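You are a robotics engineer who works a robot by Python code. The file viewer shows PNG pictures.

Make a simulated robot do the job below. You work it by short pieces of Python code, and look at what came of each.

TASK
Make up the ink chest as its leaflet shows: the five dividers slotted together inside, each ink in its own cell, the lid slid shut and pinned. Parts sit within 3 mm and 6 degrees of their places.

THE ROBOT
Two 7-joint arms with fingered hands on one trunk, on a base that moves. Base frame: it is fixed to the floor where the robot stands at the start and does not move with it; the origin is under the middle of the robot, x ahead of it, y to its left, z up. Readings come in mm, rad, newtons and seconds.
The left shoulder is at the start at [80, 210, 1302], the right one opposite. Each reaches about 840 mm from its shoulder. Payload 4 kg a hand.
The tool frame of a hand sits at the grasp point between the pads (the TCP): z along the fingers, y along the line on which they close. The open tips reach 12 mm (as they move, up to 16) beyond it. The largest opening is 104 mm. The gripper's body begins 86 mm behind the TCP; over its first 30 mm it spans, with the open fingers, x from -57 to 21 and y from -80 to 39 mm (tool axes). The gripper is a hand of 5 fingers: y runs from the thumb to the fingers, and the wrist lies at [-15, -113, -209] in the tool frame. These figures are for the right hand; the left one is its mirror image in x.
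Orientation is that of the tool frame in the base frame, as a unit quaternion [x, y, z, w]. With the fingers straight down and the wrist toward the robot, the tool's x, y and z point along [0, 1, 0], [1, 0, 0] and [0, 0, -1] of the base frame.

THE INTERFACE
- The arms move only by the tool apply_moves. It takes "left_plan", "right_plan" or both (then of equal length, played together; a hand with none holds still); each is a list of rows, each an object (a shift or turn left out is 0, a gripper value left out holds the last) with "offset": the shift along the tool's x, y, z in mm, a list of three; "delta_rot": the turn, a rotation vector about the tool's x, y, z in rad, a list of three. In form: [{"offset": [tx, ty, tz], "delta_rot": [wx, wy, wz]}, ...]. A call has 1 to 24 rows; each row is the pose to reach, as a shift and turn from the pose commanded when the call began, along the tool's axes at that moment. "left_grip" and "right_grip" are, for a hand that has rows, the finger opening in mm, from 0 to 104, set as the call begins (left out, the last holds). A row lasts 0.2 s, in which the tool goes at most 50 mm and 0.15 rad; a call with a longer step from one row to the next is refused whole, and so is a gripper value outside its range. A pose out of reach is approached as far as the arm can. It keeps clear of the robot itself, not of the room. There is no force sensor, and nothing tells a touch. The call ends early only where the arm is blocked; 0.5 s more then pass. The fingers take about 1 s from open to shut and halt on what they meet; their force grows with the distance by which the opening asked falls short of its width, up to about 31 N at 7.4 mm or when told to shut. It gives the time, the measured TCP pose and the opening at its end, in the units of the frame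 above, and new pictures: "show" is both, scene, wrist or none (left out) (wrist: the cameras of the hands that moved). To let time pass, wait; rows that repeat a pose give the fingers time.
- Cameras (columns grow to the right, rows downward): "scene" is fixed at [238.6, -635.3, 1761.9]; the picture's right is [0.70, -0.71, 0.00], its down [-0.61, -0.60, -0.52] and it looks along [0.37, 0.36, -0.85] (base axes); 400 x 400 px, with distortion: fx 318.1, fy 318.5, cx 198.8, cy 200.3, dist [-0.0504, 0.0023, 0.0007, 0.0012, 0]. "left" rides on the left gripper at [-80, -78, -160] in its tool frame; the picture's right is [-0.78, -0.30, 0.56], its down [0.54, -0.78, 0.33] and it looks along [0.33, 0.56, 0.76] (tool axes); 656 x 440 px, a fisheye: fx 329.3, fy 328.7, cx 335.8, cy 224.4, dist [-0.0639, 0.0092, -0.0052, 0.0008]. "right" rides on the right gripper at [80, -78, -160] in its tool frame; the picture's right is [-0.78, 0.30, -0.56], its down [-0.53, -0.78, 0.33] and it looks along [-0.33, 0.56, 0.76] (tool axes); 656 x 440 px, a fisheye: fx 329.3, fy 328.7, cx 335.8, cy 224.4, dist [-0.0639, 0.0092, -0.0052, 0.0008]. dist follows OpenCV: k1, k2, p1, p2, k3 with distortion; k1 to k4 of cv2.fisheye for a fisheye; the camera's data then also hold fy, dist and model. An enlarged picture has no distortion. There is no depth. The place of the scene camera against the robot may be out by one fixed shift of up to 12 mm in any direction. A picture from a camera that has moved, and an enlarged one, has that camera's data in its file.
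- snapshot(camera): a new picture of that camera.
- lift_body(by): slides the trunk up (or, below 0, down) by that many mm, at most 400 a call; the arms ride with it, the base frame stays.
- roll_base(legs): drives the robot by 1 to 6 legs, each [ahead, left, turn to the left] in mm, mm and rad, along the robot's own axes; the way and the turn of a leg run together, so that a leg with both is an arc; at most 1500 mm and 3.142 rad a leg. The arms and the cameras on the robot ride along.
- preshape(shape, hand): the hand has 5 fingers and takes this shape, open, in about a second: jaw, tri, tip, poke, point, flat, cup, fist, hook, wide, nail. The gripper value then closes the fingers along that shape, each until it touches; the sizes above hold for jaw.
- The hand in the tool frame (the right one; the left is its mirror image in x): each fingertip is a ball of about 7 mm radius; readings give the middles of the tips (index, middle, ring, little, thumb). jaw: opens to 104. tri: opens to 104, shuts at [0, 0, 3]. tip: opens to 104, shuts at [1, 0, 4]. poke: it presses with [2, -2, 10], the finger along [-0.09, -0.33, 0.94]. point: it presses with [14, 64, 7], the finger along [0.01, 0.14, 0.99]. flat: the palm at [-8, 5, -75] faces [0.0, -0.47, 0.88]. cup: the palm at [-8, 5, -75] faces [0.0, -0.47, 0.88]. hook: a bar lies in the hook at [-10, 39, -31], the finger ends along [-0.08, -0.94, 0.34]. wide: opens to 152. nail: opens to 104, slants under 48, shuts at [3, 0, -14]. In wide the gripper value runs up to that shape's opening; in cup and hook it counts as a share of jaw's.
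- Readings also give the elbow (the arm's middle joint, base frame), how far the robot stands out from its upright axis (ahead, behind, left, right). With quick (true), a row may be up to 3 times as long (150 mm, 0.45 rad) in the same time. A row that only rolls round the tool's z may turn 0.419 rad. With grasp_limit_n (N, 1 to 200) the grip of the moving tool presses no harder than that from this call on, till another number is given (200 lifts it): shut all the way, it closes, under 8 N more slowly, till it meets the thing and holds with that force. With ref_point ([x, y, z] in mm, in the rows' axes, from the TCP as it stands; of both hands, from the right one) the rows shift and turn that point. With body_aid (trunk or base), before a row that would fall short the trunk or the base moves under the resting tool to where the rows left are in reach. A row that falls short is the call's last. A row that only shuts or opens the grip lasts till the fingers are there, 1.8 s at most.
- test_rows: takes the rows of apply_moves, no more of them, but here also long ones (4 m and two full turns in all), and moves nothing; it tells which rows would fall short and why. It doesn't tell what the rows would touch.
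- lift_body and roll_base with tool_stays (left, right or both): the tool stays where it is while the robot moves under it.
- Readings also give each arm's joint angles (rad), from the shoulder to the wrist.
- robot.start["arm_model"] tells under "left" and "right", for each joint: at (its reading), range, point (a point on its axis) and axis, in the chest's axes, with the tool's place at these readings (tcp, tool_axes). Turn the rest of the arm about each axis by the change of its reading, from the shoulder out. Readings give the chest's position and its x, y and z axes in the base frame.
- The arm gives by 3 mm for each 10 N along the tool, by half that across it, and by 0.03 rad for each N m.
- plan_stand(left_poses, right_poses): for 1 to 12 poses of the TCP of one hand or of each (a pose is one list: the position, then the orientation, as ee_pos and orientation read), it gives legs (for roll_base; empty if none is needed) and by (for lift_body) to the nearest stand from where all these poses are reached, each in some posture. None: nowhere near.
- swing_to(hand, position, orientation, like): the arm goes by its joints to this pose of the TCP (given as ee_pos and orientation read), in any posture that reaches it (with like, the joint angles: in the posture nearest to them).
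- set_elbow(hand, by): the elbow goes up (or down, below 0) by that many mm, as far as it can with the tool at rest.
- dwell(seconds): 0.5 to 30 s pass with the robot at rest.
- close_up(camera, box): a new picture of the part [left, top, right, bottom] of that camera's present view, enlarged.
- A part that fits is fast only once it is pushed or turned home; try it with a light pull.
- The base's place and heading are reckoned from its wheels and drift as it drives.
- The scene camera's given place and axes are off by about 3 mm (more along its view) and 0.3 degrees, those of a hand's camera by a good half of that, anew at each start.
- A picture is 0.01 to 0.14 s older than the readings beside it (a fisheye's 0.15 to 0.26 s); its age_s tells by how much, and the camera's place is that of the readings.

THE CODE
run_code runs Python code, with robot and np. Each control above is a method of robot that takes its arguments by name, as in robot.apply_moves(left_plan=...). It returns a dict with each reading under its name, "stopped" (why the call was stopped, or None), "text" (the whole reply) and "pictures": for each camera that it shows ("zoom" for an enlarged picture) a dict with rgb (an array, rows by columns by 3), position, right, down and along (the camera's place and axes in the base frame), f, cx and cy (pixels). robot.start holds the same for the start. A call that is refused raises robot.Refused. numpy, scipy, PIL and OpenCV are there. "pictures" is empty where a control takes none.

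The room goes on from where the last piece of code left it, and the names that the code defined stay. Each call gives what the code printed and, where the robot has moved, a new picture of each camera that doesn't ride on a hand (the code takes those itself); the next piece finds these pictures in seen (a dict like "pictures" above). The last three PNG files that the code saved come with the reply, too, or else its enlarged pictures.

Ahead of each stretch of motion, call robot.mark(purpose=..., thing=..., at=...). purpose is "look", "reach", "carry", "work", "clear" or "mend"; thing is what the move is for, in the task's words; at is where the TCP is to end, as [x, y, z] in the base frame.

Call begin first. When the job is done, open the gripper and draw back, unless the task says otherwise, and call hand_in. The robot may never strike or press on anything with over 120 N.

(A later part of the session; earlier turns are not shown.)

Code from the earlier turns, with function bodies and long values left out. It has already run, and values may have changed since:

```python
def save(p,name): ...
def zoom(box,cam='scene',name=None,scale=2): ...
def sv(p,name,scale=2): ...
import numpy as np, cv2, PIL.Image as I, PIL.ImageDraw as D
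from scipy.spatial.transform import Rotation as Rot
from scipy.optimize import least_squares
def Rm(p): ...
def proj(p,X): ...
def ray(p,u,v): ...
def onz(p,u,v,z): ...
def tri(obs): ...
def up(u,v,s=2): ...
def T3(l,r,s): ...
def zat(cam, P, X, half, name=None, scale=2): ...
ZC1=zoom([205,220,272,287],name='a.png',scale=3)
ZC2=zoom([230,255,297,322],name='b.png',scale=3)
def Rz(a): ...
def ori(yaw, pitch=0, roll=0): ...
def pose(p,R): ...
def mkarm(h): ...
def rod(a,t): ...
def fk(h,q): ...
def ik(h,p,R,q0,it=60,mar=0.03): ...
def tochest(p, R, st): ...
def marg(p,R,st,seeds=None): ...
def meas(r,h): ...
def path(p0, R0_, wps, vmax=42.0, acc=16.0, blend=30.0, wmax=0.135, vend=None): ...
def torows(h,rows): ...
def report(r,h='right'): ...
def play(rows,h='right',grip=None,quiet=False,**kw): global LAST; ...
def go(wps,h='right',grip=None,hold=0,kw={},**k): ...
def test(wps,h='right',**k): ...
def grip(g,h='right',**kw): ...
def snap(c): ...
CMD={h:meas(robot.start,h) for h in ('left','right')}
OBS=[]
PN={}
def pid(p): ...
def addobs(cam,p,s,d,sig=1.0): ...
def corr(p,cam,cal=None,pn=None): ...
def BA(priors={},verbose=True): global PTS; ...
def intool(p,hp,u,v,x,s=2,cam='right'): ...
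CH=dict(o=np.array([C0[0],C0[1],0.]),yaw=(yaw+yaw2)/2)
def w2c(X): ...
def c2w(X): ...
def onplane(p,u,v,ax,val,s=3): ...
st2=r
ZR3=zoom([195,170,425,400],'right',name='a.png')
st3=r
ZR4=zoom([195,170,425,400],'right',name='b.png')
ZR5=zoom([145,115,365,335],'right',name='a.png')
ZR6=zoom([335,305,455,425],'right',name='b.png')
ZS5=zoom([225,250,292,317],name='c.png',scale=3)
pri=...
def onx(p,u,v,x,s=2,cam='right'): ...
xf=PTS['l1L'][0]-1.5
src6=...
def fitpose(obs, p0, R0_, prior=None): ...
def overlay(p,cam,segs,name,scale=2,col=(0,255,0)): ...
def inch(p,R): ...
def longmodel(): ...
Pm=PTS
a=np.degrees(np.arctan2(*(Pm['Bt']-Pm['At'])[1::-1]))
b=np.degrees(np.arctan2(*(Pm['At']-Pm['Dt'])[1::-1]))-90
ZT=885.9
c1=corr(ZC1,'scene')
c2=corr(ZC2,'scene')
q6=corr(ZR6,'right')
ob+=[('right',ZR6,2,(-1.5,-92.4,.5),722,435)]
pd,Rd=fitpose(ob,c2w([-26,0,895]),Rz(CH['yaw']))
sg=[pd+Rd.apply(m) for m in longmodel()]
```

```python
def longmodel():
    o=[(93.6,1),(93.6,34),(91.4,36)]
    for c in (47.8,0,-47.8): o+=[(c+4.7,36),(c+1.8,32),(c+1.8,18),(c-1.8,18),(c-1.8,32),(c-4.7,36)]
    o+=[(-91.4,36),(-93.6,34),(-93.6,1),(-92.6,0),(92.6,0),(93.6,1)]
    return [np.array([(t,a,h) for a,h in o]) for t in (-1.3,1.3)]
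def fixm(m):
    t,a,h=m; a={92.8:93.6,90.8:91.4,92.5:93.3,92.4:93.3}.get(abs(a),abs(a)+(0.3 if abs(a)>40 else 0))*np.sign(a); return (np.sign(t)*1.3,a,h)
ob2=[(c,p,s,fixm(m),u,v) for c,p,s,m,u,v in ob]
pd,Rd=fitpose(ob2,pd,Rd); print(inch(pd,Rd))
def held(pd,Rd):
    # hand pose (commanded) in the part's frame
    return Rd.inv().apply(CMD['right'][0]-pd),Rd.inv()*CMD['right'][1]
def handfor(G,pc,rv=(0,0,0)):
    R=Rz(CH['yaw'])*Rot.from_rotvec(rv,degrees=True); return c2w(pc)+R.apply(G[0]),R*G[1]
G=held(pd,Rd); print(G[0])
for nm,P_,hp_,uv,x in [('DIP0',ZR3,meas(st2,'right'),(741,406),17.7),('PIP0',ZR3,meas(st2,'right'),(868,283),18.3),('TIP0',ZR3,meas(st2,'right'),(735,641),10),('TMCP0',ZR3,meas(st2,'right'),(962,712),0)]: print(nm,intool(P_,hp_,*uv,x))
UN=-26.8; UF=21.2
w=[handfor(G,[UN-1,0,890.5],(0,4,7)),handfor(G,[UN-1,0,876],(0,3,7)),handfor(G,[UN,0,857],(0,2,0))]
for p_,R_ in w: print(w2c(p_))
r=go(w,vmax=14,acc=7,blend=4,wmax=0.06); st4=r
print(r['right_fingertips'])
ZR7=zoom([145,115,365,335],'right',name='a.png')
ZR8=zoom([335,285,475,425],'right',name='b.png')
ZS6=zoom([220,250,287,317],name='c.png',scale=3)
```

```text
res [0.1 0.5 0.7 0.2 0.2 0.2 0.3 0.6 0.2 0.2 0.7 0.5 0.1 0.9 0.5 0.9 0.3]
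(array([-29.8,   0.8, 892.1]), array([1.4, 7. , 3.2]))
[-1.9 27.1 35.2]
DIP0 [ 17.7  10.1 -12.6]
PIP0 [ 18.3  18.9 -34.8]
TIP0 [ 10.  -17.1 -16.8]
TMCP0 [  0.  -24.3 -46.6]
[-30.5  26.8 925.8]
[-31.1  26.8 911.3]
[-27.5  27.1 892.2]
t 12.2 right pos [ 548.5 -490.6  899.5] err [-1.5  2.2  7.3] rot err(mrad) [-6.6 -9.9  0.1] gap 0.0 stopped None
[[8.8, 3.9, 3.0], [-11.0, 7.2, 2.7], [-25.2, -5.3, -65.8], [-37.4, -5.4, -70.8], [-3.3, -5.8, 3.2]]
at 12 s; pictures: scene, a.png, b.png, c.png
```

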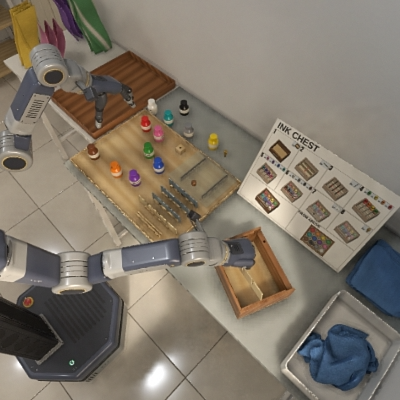

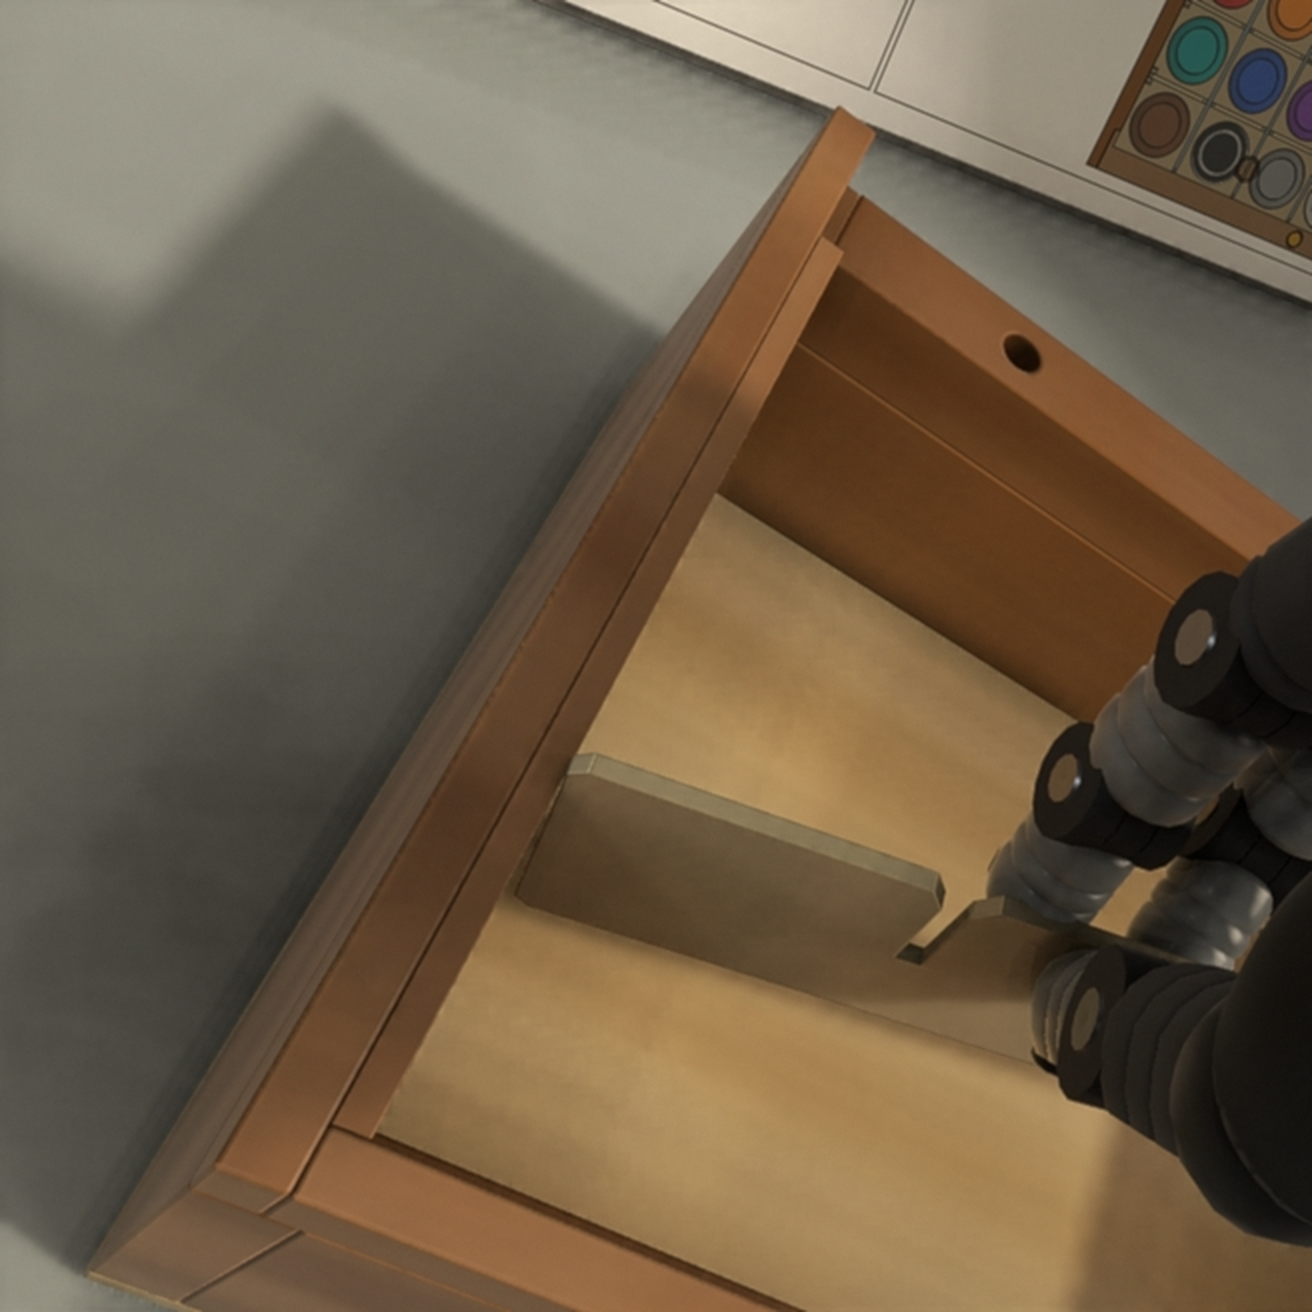

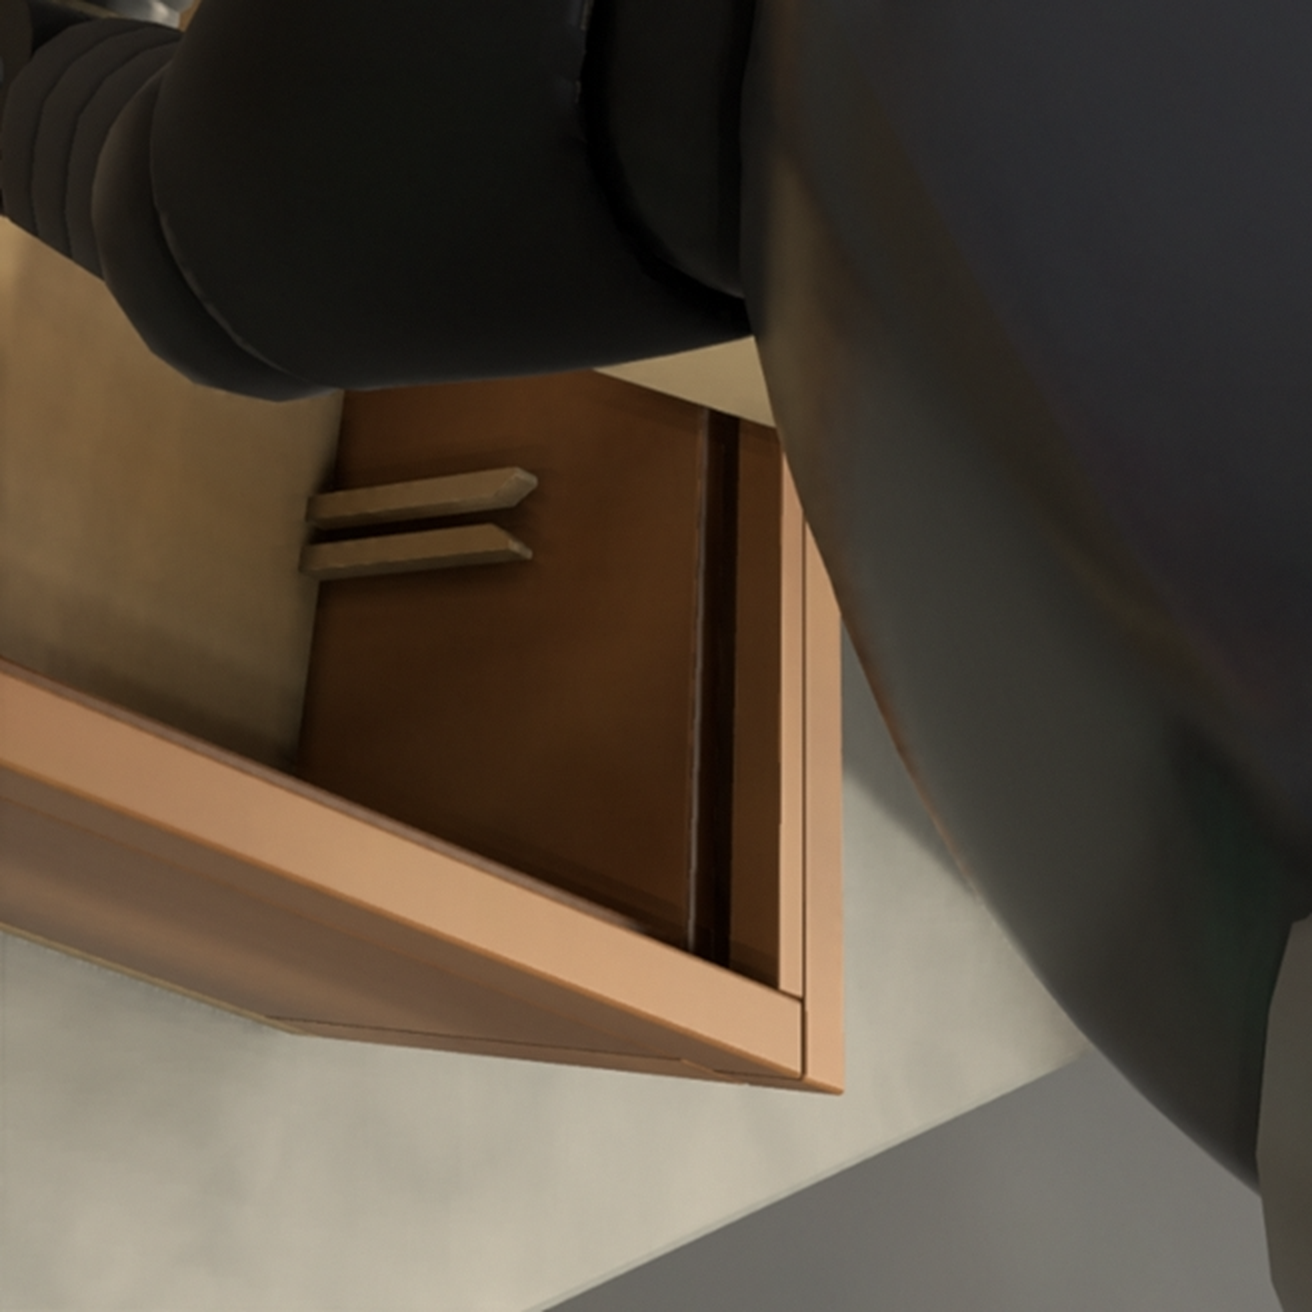

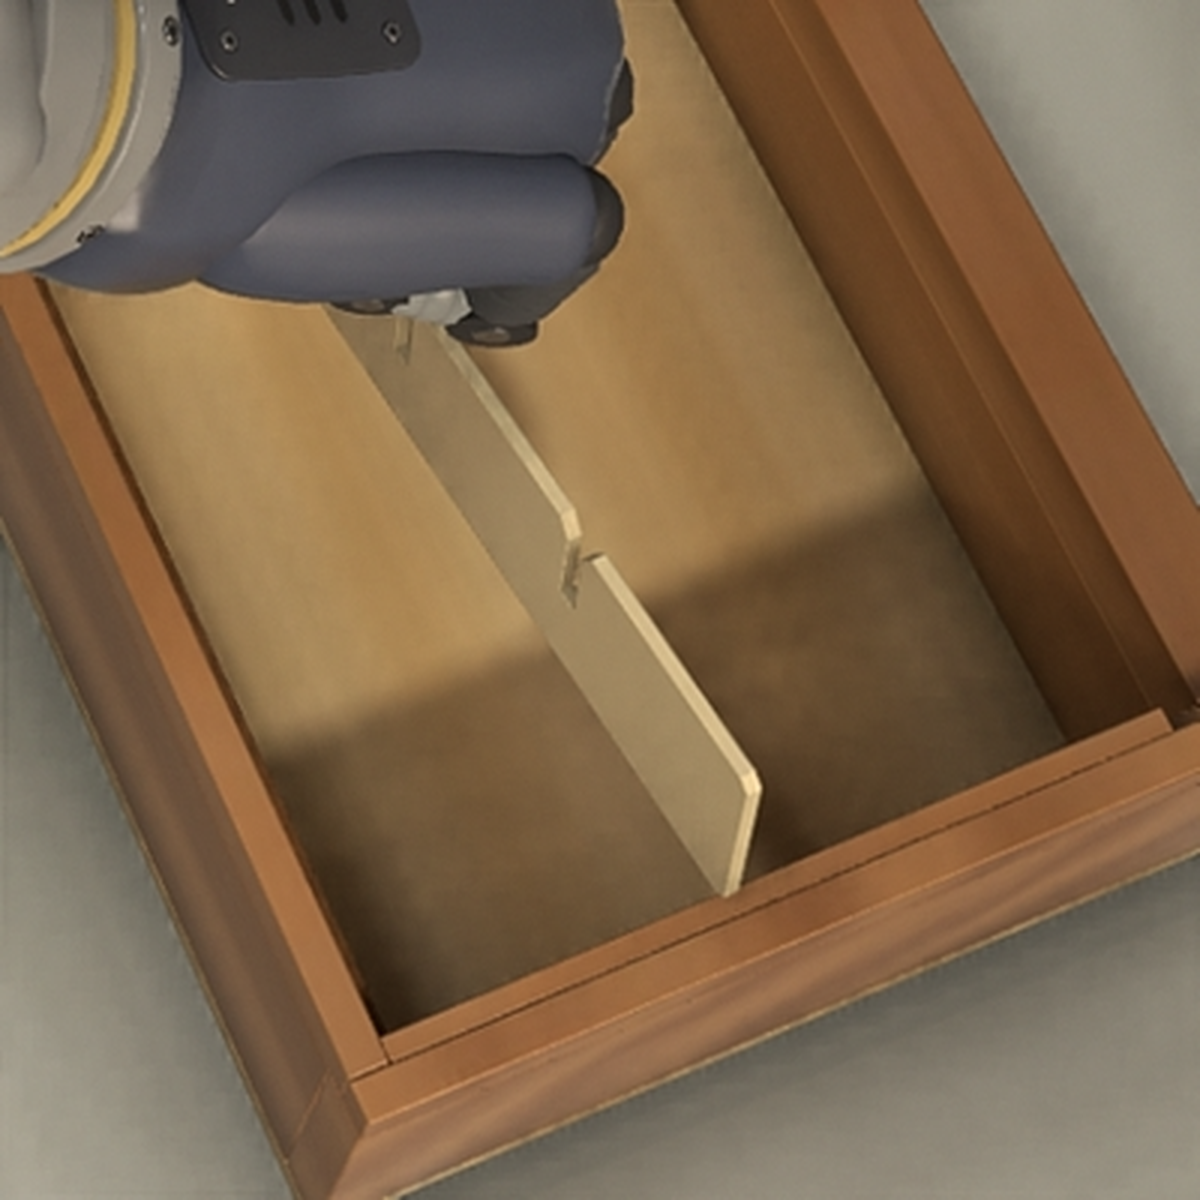

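```python
addobs('right',ZR7,2,{'At':(217,1166),'Bt':(839,106),'Btin':(875,134),'lipL':(842,252),'pinhole':(1022,353),'Ab':(85,1273),'frontL':(862,196)},1)
addobs('right',ZR8,2,{'Dt':(843,1092),'lipRb':(779,988)},1.3)
def campose(cam,pics):
    # refine one view's pose noise from known points
    k=pid(pics[0]); ob=[o for o in OBS if o[2]==k and o[0] in PTS]
    def res(n,det=False):
        e=[]
        for o in ob:
            q=corr(o[3],cam,None,n); e.append(np.cross(PTS[o[0]]-q['position'],ray(q,o[4],o[5])))
        if det: return np.linalg.norm(e,axis=1)
        return np.r_[np.ravel(e)/0.25,n/[2,2,2,1,1,1]]
    s=least_squares(res,np.zeros(6),loss='soft_l1',f_scale=2.); PN[k]=s.x; print('view',s.x,res(s.x,True))
campose('right',[ZR7])
print('chest in scene now',onplane(corr(ZS6,'scene'),371,1123,2,ZT),onplane(corr(ZS6,'scene'),1164,709,2,ZT), 'before',onplane(c2,184,1018,2,ZT),onplane(c2,974,610,2,ZT))
ob=[('right',ZR7,2,m,*uv) for m,uv in [((-1.3,93.6,34),(567,773)),((-1.3,91.4,36),(590,773)),((1.3,91.4,36),(597,753)),((-1.3,93.3,.5),(518,901)),((-1.3,49.6,18),(895,957)),((-1.3,46,18),(921,964)),((-1.3,43.1,36),(1000,916)),((-1.3,52.5,36),(933,893))]]
ob+=[('scene',ZS6,3,m,*uv) for m,uv in [((-1.3,-91.4,36),(741,779)),((1.3,-91.4,36),(753,768)),((-1.3,-93.6,34),(747,797)),((-1.3,-93.3,.5),(724,895)),((-1.3,-52.5,36),(592,563)),((-1.3,-43.1,36),(561,516)),((-1.3,-49.6,18),(571,607)),((-1.3,-46,18),(563,591))]]
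pd,Rd=fitpose(ob,c2w([-26,0,870]),Rz(CH['yaw'])); print(inch(pd,Rd))
print([w2c(pd+Rd.apply(m)) for m in [(0,93.6,0),(0,-93.6,0),(0,93.6,36),(0,-93.6,36)]])
print(w2c(meas(st4,'right')[0]),w2c(CMD['right'][0]),w2c(meas(st3,'right')[0]))
for s_,P_ in ((st3,ZR5),(st4,ZR7)):
    hp_=meas(s_,'right'); print(hp_[1].inv().apply(corr(P_,'right',np.zeros(6))['position']-hp_[0]))
```

```text
view [-2.5  4.1 12.  -1.1 -0.4 -1.2] [0.1 0.2 0.3 0.2 0.1 0.2 0.3 0.1 0.2]
chest in scene now [ -83.1 -107.4  885.9] [ 58.2 -96.4 885.9] before [ -83.6 -105.1  885.9] [ 57.4 -94.6 885.9]
res [0.8 0.8 0.9 0.2 0.3 0.1 0.1 0.9 0.3 0.5 0.2 1.2 0.6 0.3 0.6 1. ]
(array([-26.2,  -4. , 867.8]), array([-9.9,  3.1,  5.1]))
[array([-34.9,  87.8, 852. ]), array([-17.5, -95.9, 883.5]), array([-33.3,  94.1, 887.4]), array([-15.8, -89.6, 919. ])]
[-29.7  28.5 899.5] [-27.5  27.1 892.2] [-30.4  28.3 927.8]
[  78.6  -76.9 -160.8]
[  81.5  -78.  -160.9]
at 12 s; pictures: none, as the robot has not moved
```

```python
robot.mark(purpose='mend',thing='first long divider',at=[548,-492,927])
hm=meas(st4,'right'); G=(Rd.inv().apply(hm[0]-pd),Rd.inv()*hm[1]); print(G[0])
w=[(hm[0]+[0,0,3],hm[1]),handfor(G,[-26,-2.5,893],(0,3,13))]
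r=go(w,vmax=12,acc=7,blend=3,wmax=0.06); st5=r
print(r['right_fingertips'])
ZR9=zoom([135,105,365,335],'right',name='a.png')
ZR10=zoom([315,265,475,425],'right',name='b.png')
ZS7=zoom([218,243,298,323],name='c.png',scale=3)
```

```text
[-2.7 26.9 36.7]
t 13.8 right pos [ 541.5 -493.5  930.1] err [-2.1  0.6  0.1] rot err(mrad) [ 4.  -2.6 -0.6] gap 0.0 stopped None
[[9.5, 3.9, 3.0], [-11.5, 6.3, 2.9], [-25.2, -5.3, -65.8], [-37.4, -5.4, -70.8], [-1.2, -5.4, 3.2]]
at 14 s; pictures: scene, a.png, b.png, c.png
```

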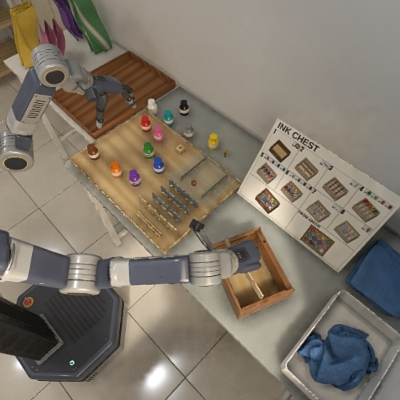

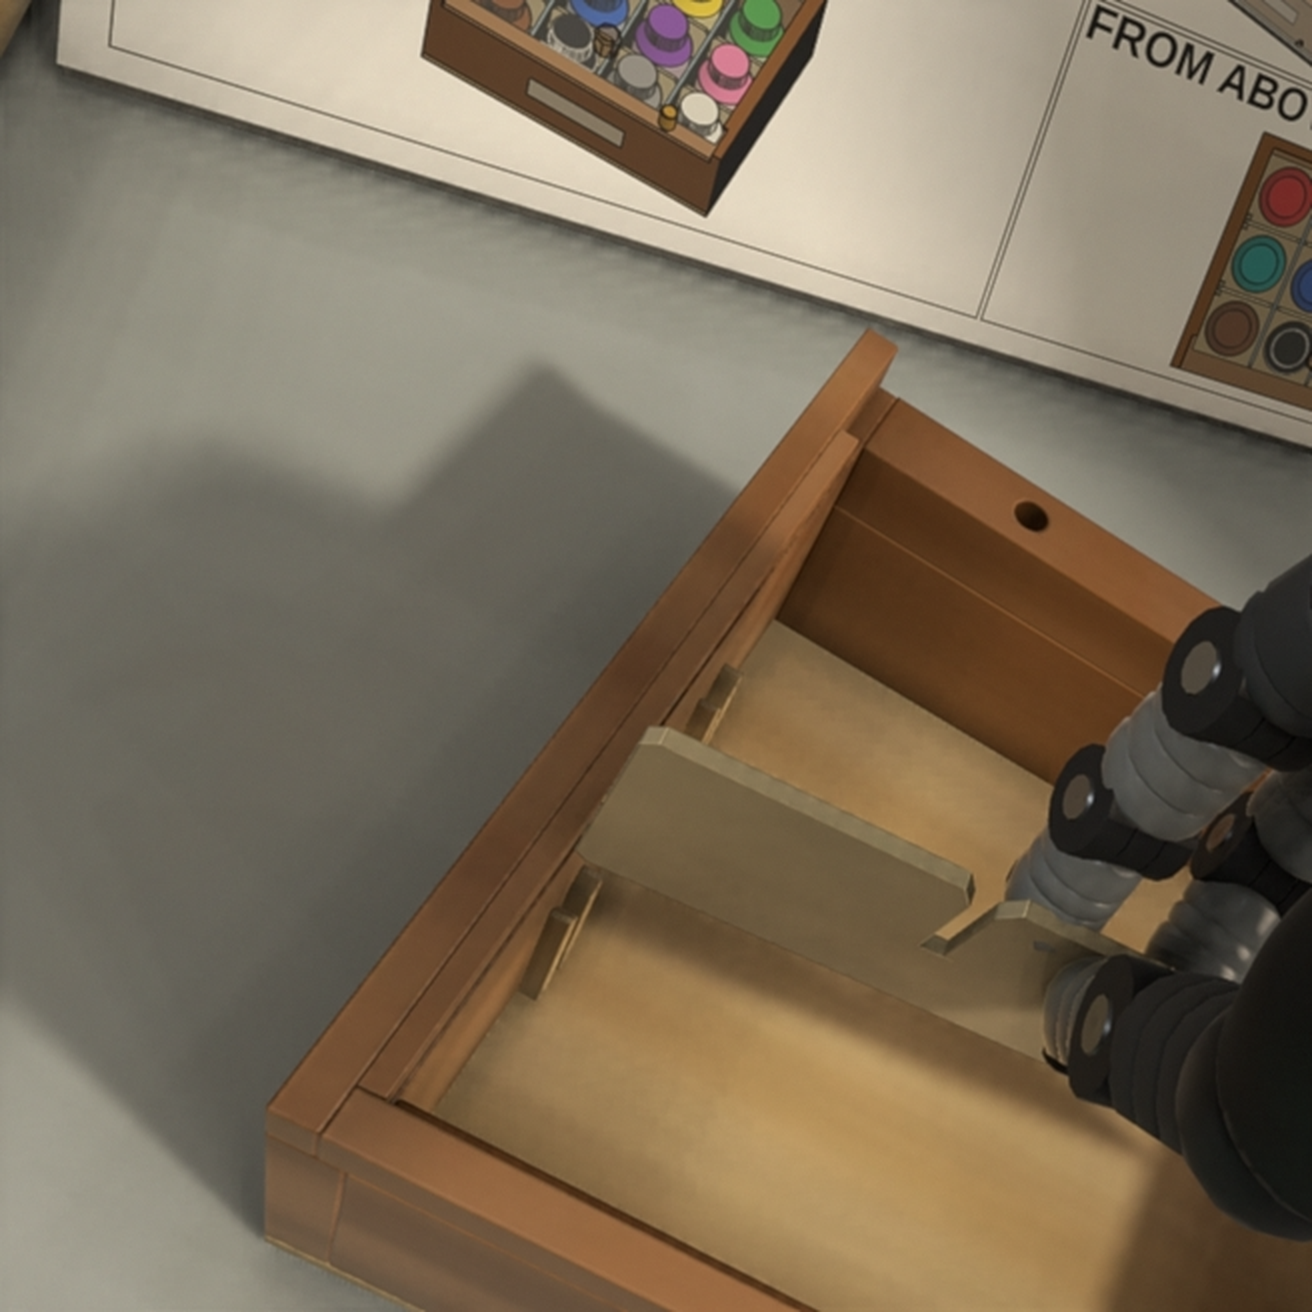

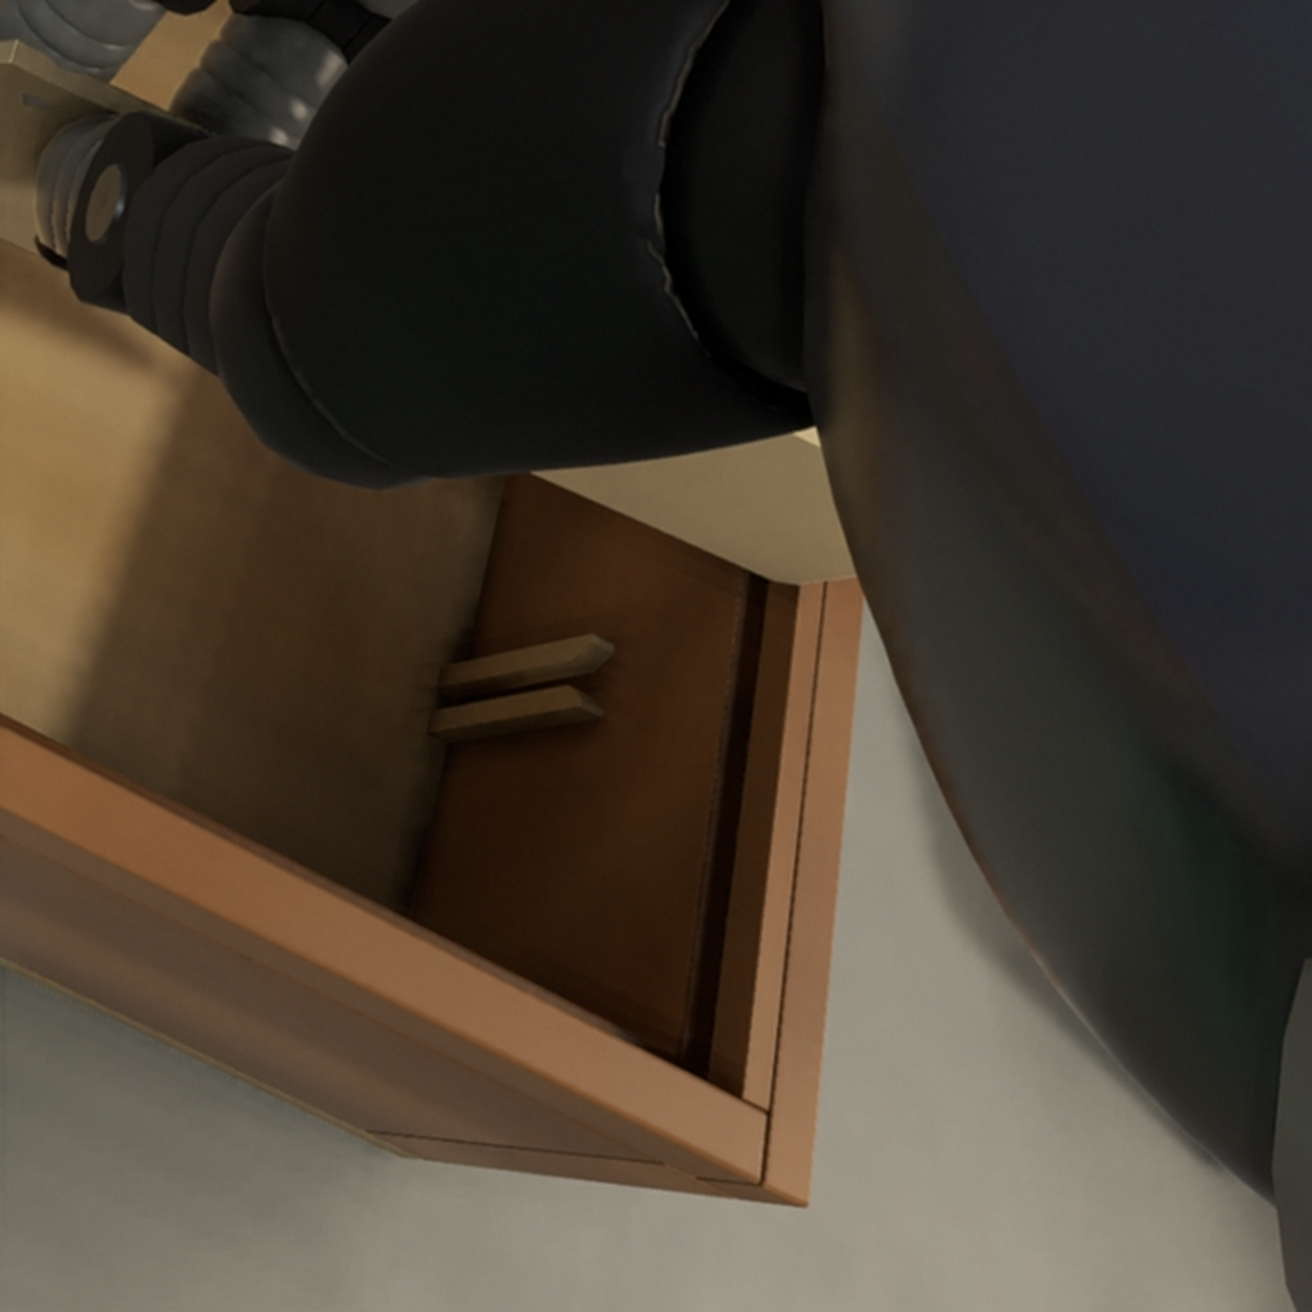

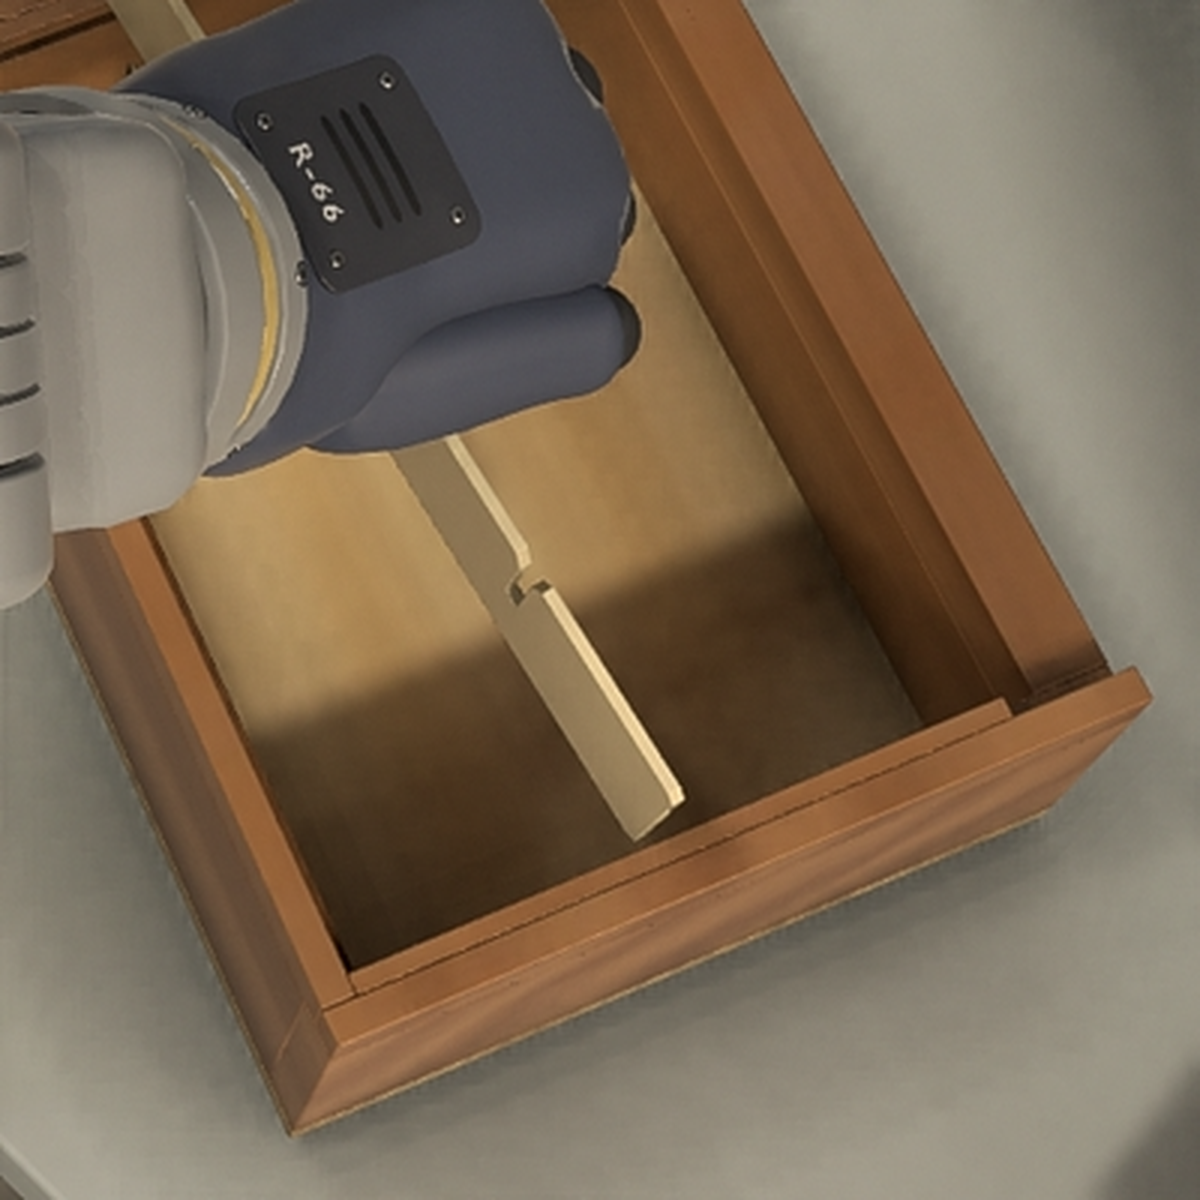

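```python
CM={k:w2c(PTS[k]) for k in ('At','Bt','Btin','Dt','lipL','lipRb','pinhole','frontL','Ab')}
CH0=dict(CH)
REF=[]
for P_,uv,z in [(ZC1,(90,433),ZT),(ZC1,(989,104),ZT),(ZC1,(883,207),ZT),(ZC1,(1058,373),874),(ZC1,(1005,189),874),(ZC2,(184,1018),ZT),(ZC2,(1154,610),ZT),(ZC2,(974,610),ZT),(ZC2,(197,931),ZT),(ZC2,(126,1127),803.3),(ZC2,(1034,749),803.3),(ZC1,(76,617),803.3)]:
    REF.append((P_,up(*uv,3),onplane(corr(P_,'scene'),*uv,2,z)))
src7='''
def gray(p): return cv2.GaussianBlur(p['rgb'].astype(np.float32),(0,0),0.6)
def trackchest(pics=None,verbose=True,apply=True):
    pics=pics or [zoom([205,220,272,287]),zoom([230,255,297,322])]
    ob=[]
    for P_,uv,Xc in REF:
        for p in pics:
            q=corr(p,'scene'); c=proj(q,c2w(Xc)); h=11; s=14
            if min(c)<h+2 or max(c)>400-h-3: continue
            k=P_['f']/p['f']
            M=np.array([[k,0,uv[0]-k*h],[0,k,uv[1]-k*h]]); T=cv2.warpAffine(gray(P_),M,(2*h+1,2*h+1),flags=cv2.INTER_CUBIC|cv2.WARP_INVERSE_MAP,borderMode=cv2.BORDER_REPLICATE)
            W=cv2.getRectSubPix(gray(p),(2*(h+s)+1,2*(h+s)+1),tuple(np.round(c)))
            m=cv2.matchTemplate(W,T,cv2.TM_CCOEFF_NORMED); j,i=np.unravel_index(m.argmax(),m.shape)
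            if m.max()<0.9 or min(i,j)==0 or max(i,j)==2*s: continue
            f=lambda a,b,c_:0.5*(a-c_)/(a-2*b+c_)
            u=np.round(c[0])+i-s+f(*m[j,i-1:i+2]); v=np.round(c[1])+j-s+f(*m[j-1:j+2,i])
            ob.append((Xc,onz(q,u,v,Xc[2])))
    A=np.array([o[0][:2] for o in ob]); B=np.array([o[1][:2] for o in ob])
    def res(x): return (Rz(x[2]).apply(np.c_[A,0*A[:,0]])[:,:2]+x[:2]-B).ravel()
    s=least_squares(res,np.r_[CH['o'][:2],CH['yaw']],loss='soft_l1',f_scale=0.3)
    if verbose: print('chest',np.round(s.x,2).tolist(),'moved',Rz(-CH['yaw']).apply(np.r_[s.x[:2]-CH['o'][:2],0])[:2],round(s.x[2]-CH['yaw'],2),'n',len(ob),'rms %.2f'%np.sqrt(np.mean(res(s.x)**2)))
    if apply: CH['o']=np.r_[s.x[:2],0]; CH['yaw']=s.x[2]
def campose(pairs,cam='right'):
    # pairs: (picture, {chest point: (u,v)}) in 2x pixels
    ob=[(p,c2w(CM[k]),*up(*uv)) for p,d in pairs for k,uv in d.items()]
    def res(n,det=False):
        e=[]
        for p,X,u,v in ob:
            q=corr(p,cam,None,n); e.append(np.cross(X-q['position'],ray(q,u,v)))
        if det: return np.linalg.norm(e,axis=1)
        return np.r_[np.ravel(e)/0.25,n/[2,2,2,1,1,1]]
    s=least_squares(res,np.zeros(6),loss='soft_l1',f_scale=2.); PN[pid(pairs[0][0])]=s.x; print('view',s.x,res(s.x,True))
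'''
open('h.py','a').write(src7); exec(src7)
trackchest()
campose([(ZR9,{'At':(267,1107),'Bt':(870,328),'Btin':(898,347),'lipL':(861,441),'pinhole':(1031,516),'Ab':(265,1243),'frontL':(899,398)}),(ZR10,{'Dt':(807,1205),'lipRb':(742,1098)})])
ob=[('right',ZR9,2,m,*uv) for m,uv in [((-1.3,93.6,34),(640,743)),((-1.3,91.4,36),(662,746)),((1.3,91.4,36),(668,728)),((-1.3,93.3,.5),(582,855)),((-1.3,49.6,18),(920,945)),((-1.3,46,18),(944,953)),((-1.3,43.1,36),(1026,917)),((-1.3,52.5,36),(963,889))]]
ob+=[('scene',ZS7,3,m,*uv) for m,uv in [((-1.3,-91.4,36),(670,794)),((1.3,-91.4,36),(681,789)),((-1.3,-93.3,.5),(636,840)),((-1.3,-52.5,36),(543,594)),((-1.3,-43.1,36),(515,551)),((-1.3,-49.6,18),(517,605)),((-1.3,-46,18),(510,592))]]
ob+=[('right',ZR10,2,(-1.3,-93.3,.5),797,585)]
pd,Rd=fitpose(ob,c2w([-26,0,893]),Rz(CH['yaw']+13)); print(inch(pd,Rd))
print([w2c(pd+Rd.apply(m)) for m in [(0,93.6,0),(0,-93.6,0),(0,93.6,36),(0,-93.6,36)]])
```

```text
chest [562.83, -530.56, -23.65] moved [-0.3 -2.2] 0.39 n 10 rms 0.11
view [ 0.6  0.4  2.9 -0.6  1.2  0.7] [0.2 0.1 0.1 0.4 0.2 0.7 0.3 0.2 0.2]
res [0.3 0.1 0.3 0.8 0.4 0.3 0.2 0.5 0.3 0.5 0.6 0.8 0.3 0.5 0.6 0.4]
(array([-29.3,  -0.4, 893.1]), array([3.7, 0.5, 7.3]))
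[array([-41.2,  92.3, 899.1]), array([-17.4, -93. , 887.1]), array([-40.7,  90. , 935. ]), array([-17. , -95.3, 923. ])]
at 14 s; pictures: 065_zoom.png, 066_zoom.png
```

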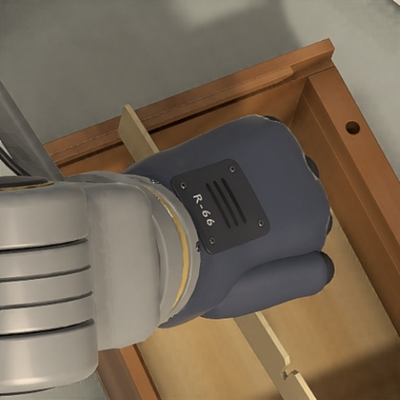

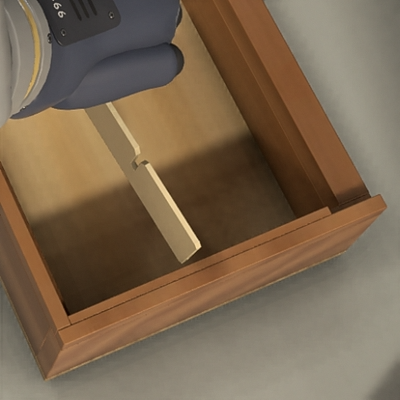

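```python
G=held(pd,Rd); print(G[0])
robot.mark(purpose='carry',thing='first long divider',at=[549,-495,843])
rows=path(*CMD['right'],[handfor(G,[UN+1,0,891],(0,0,14))],vmax=10,acc=6,wmax=0.06)
rows+=path(*rows[-1],[handfor(G,[UN+1,0,872],(0,0,14)),handfor(G,[UN,0,858],(0,0,0))],vmax=10,acc=5,wmax=0.06,blend=3)
r=play(rows); st6=r
print(r['right_fingertips'])
ZR9=zoom([135,105,365,335],'right',name='a.png')
ZR10=zoom([315,265,475,425],'right',name='b.png')
ZS7=zoom([205,225,300,320],name='c.png',scale=3)
trackchest()
```

```text
[ 0.2 28.6 35.1]
t 16.7 right pos [ 547.8 -493.6  893.6] err [-2.1  0.1  0.5] rot err(mrad) [ 6.3 -0.2  1.7] gap 0.0 stopped None
[[5.7, 4.6, 3.8], [-5.8, 7.6, 3.8], [-25.2, -5.3, -65.8], [-37.4, -5.4, -70.8], [-1.9, -4.9, 2.4]]
chest [562.85, -530.54, -23.64] moved [0. 0.] 0.0 n 9 rms 0.09
at 17 s; pictures: scene, a.png, b.png, c.png
```

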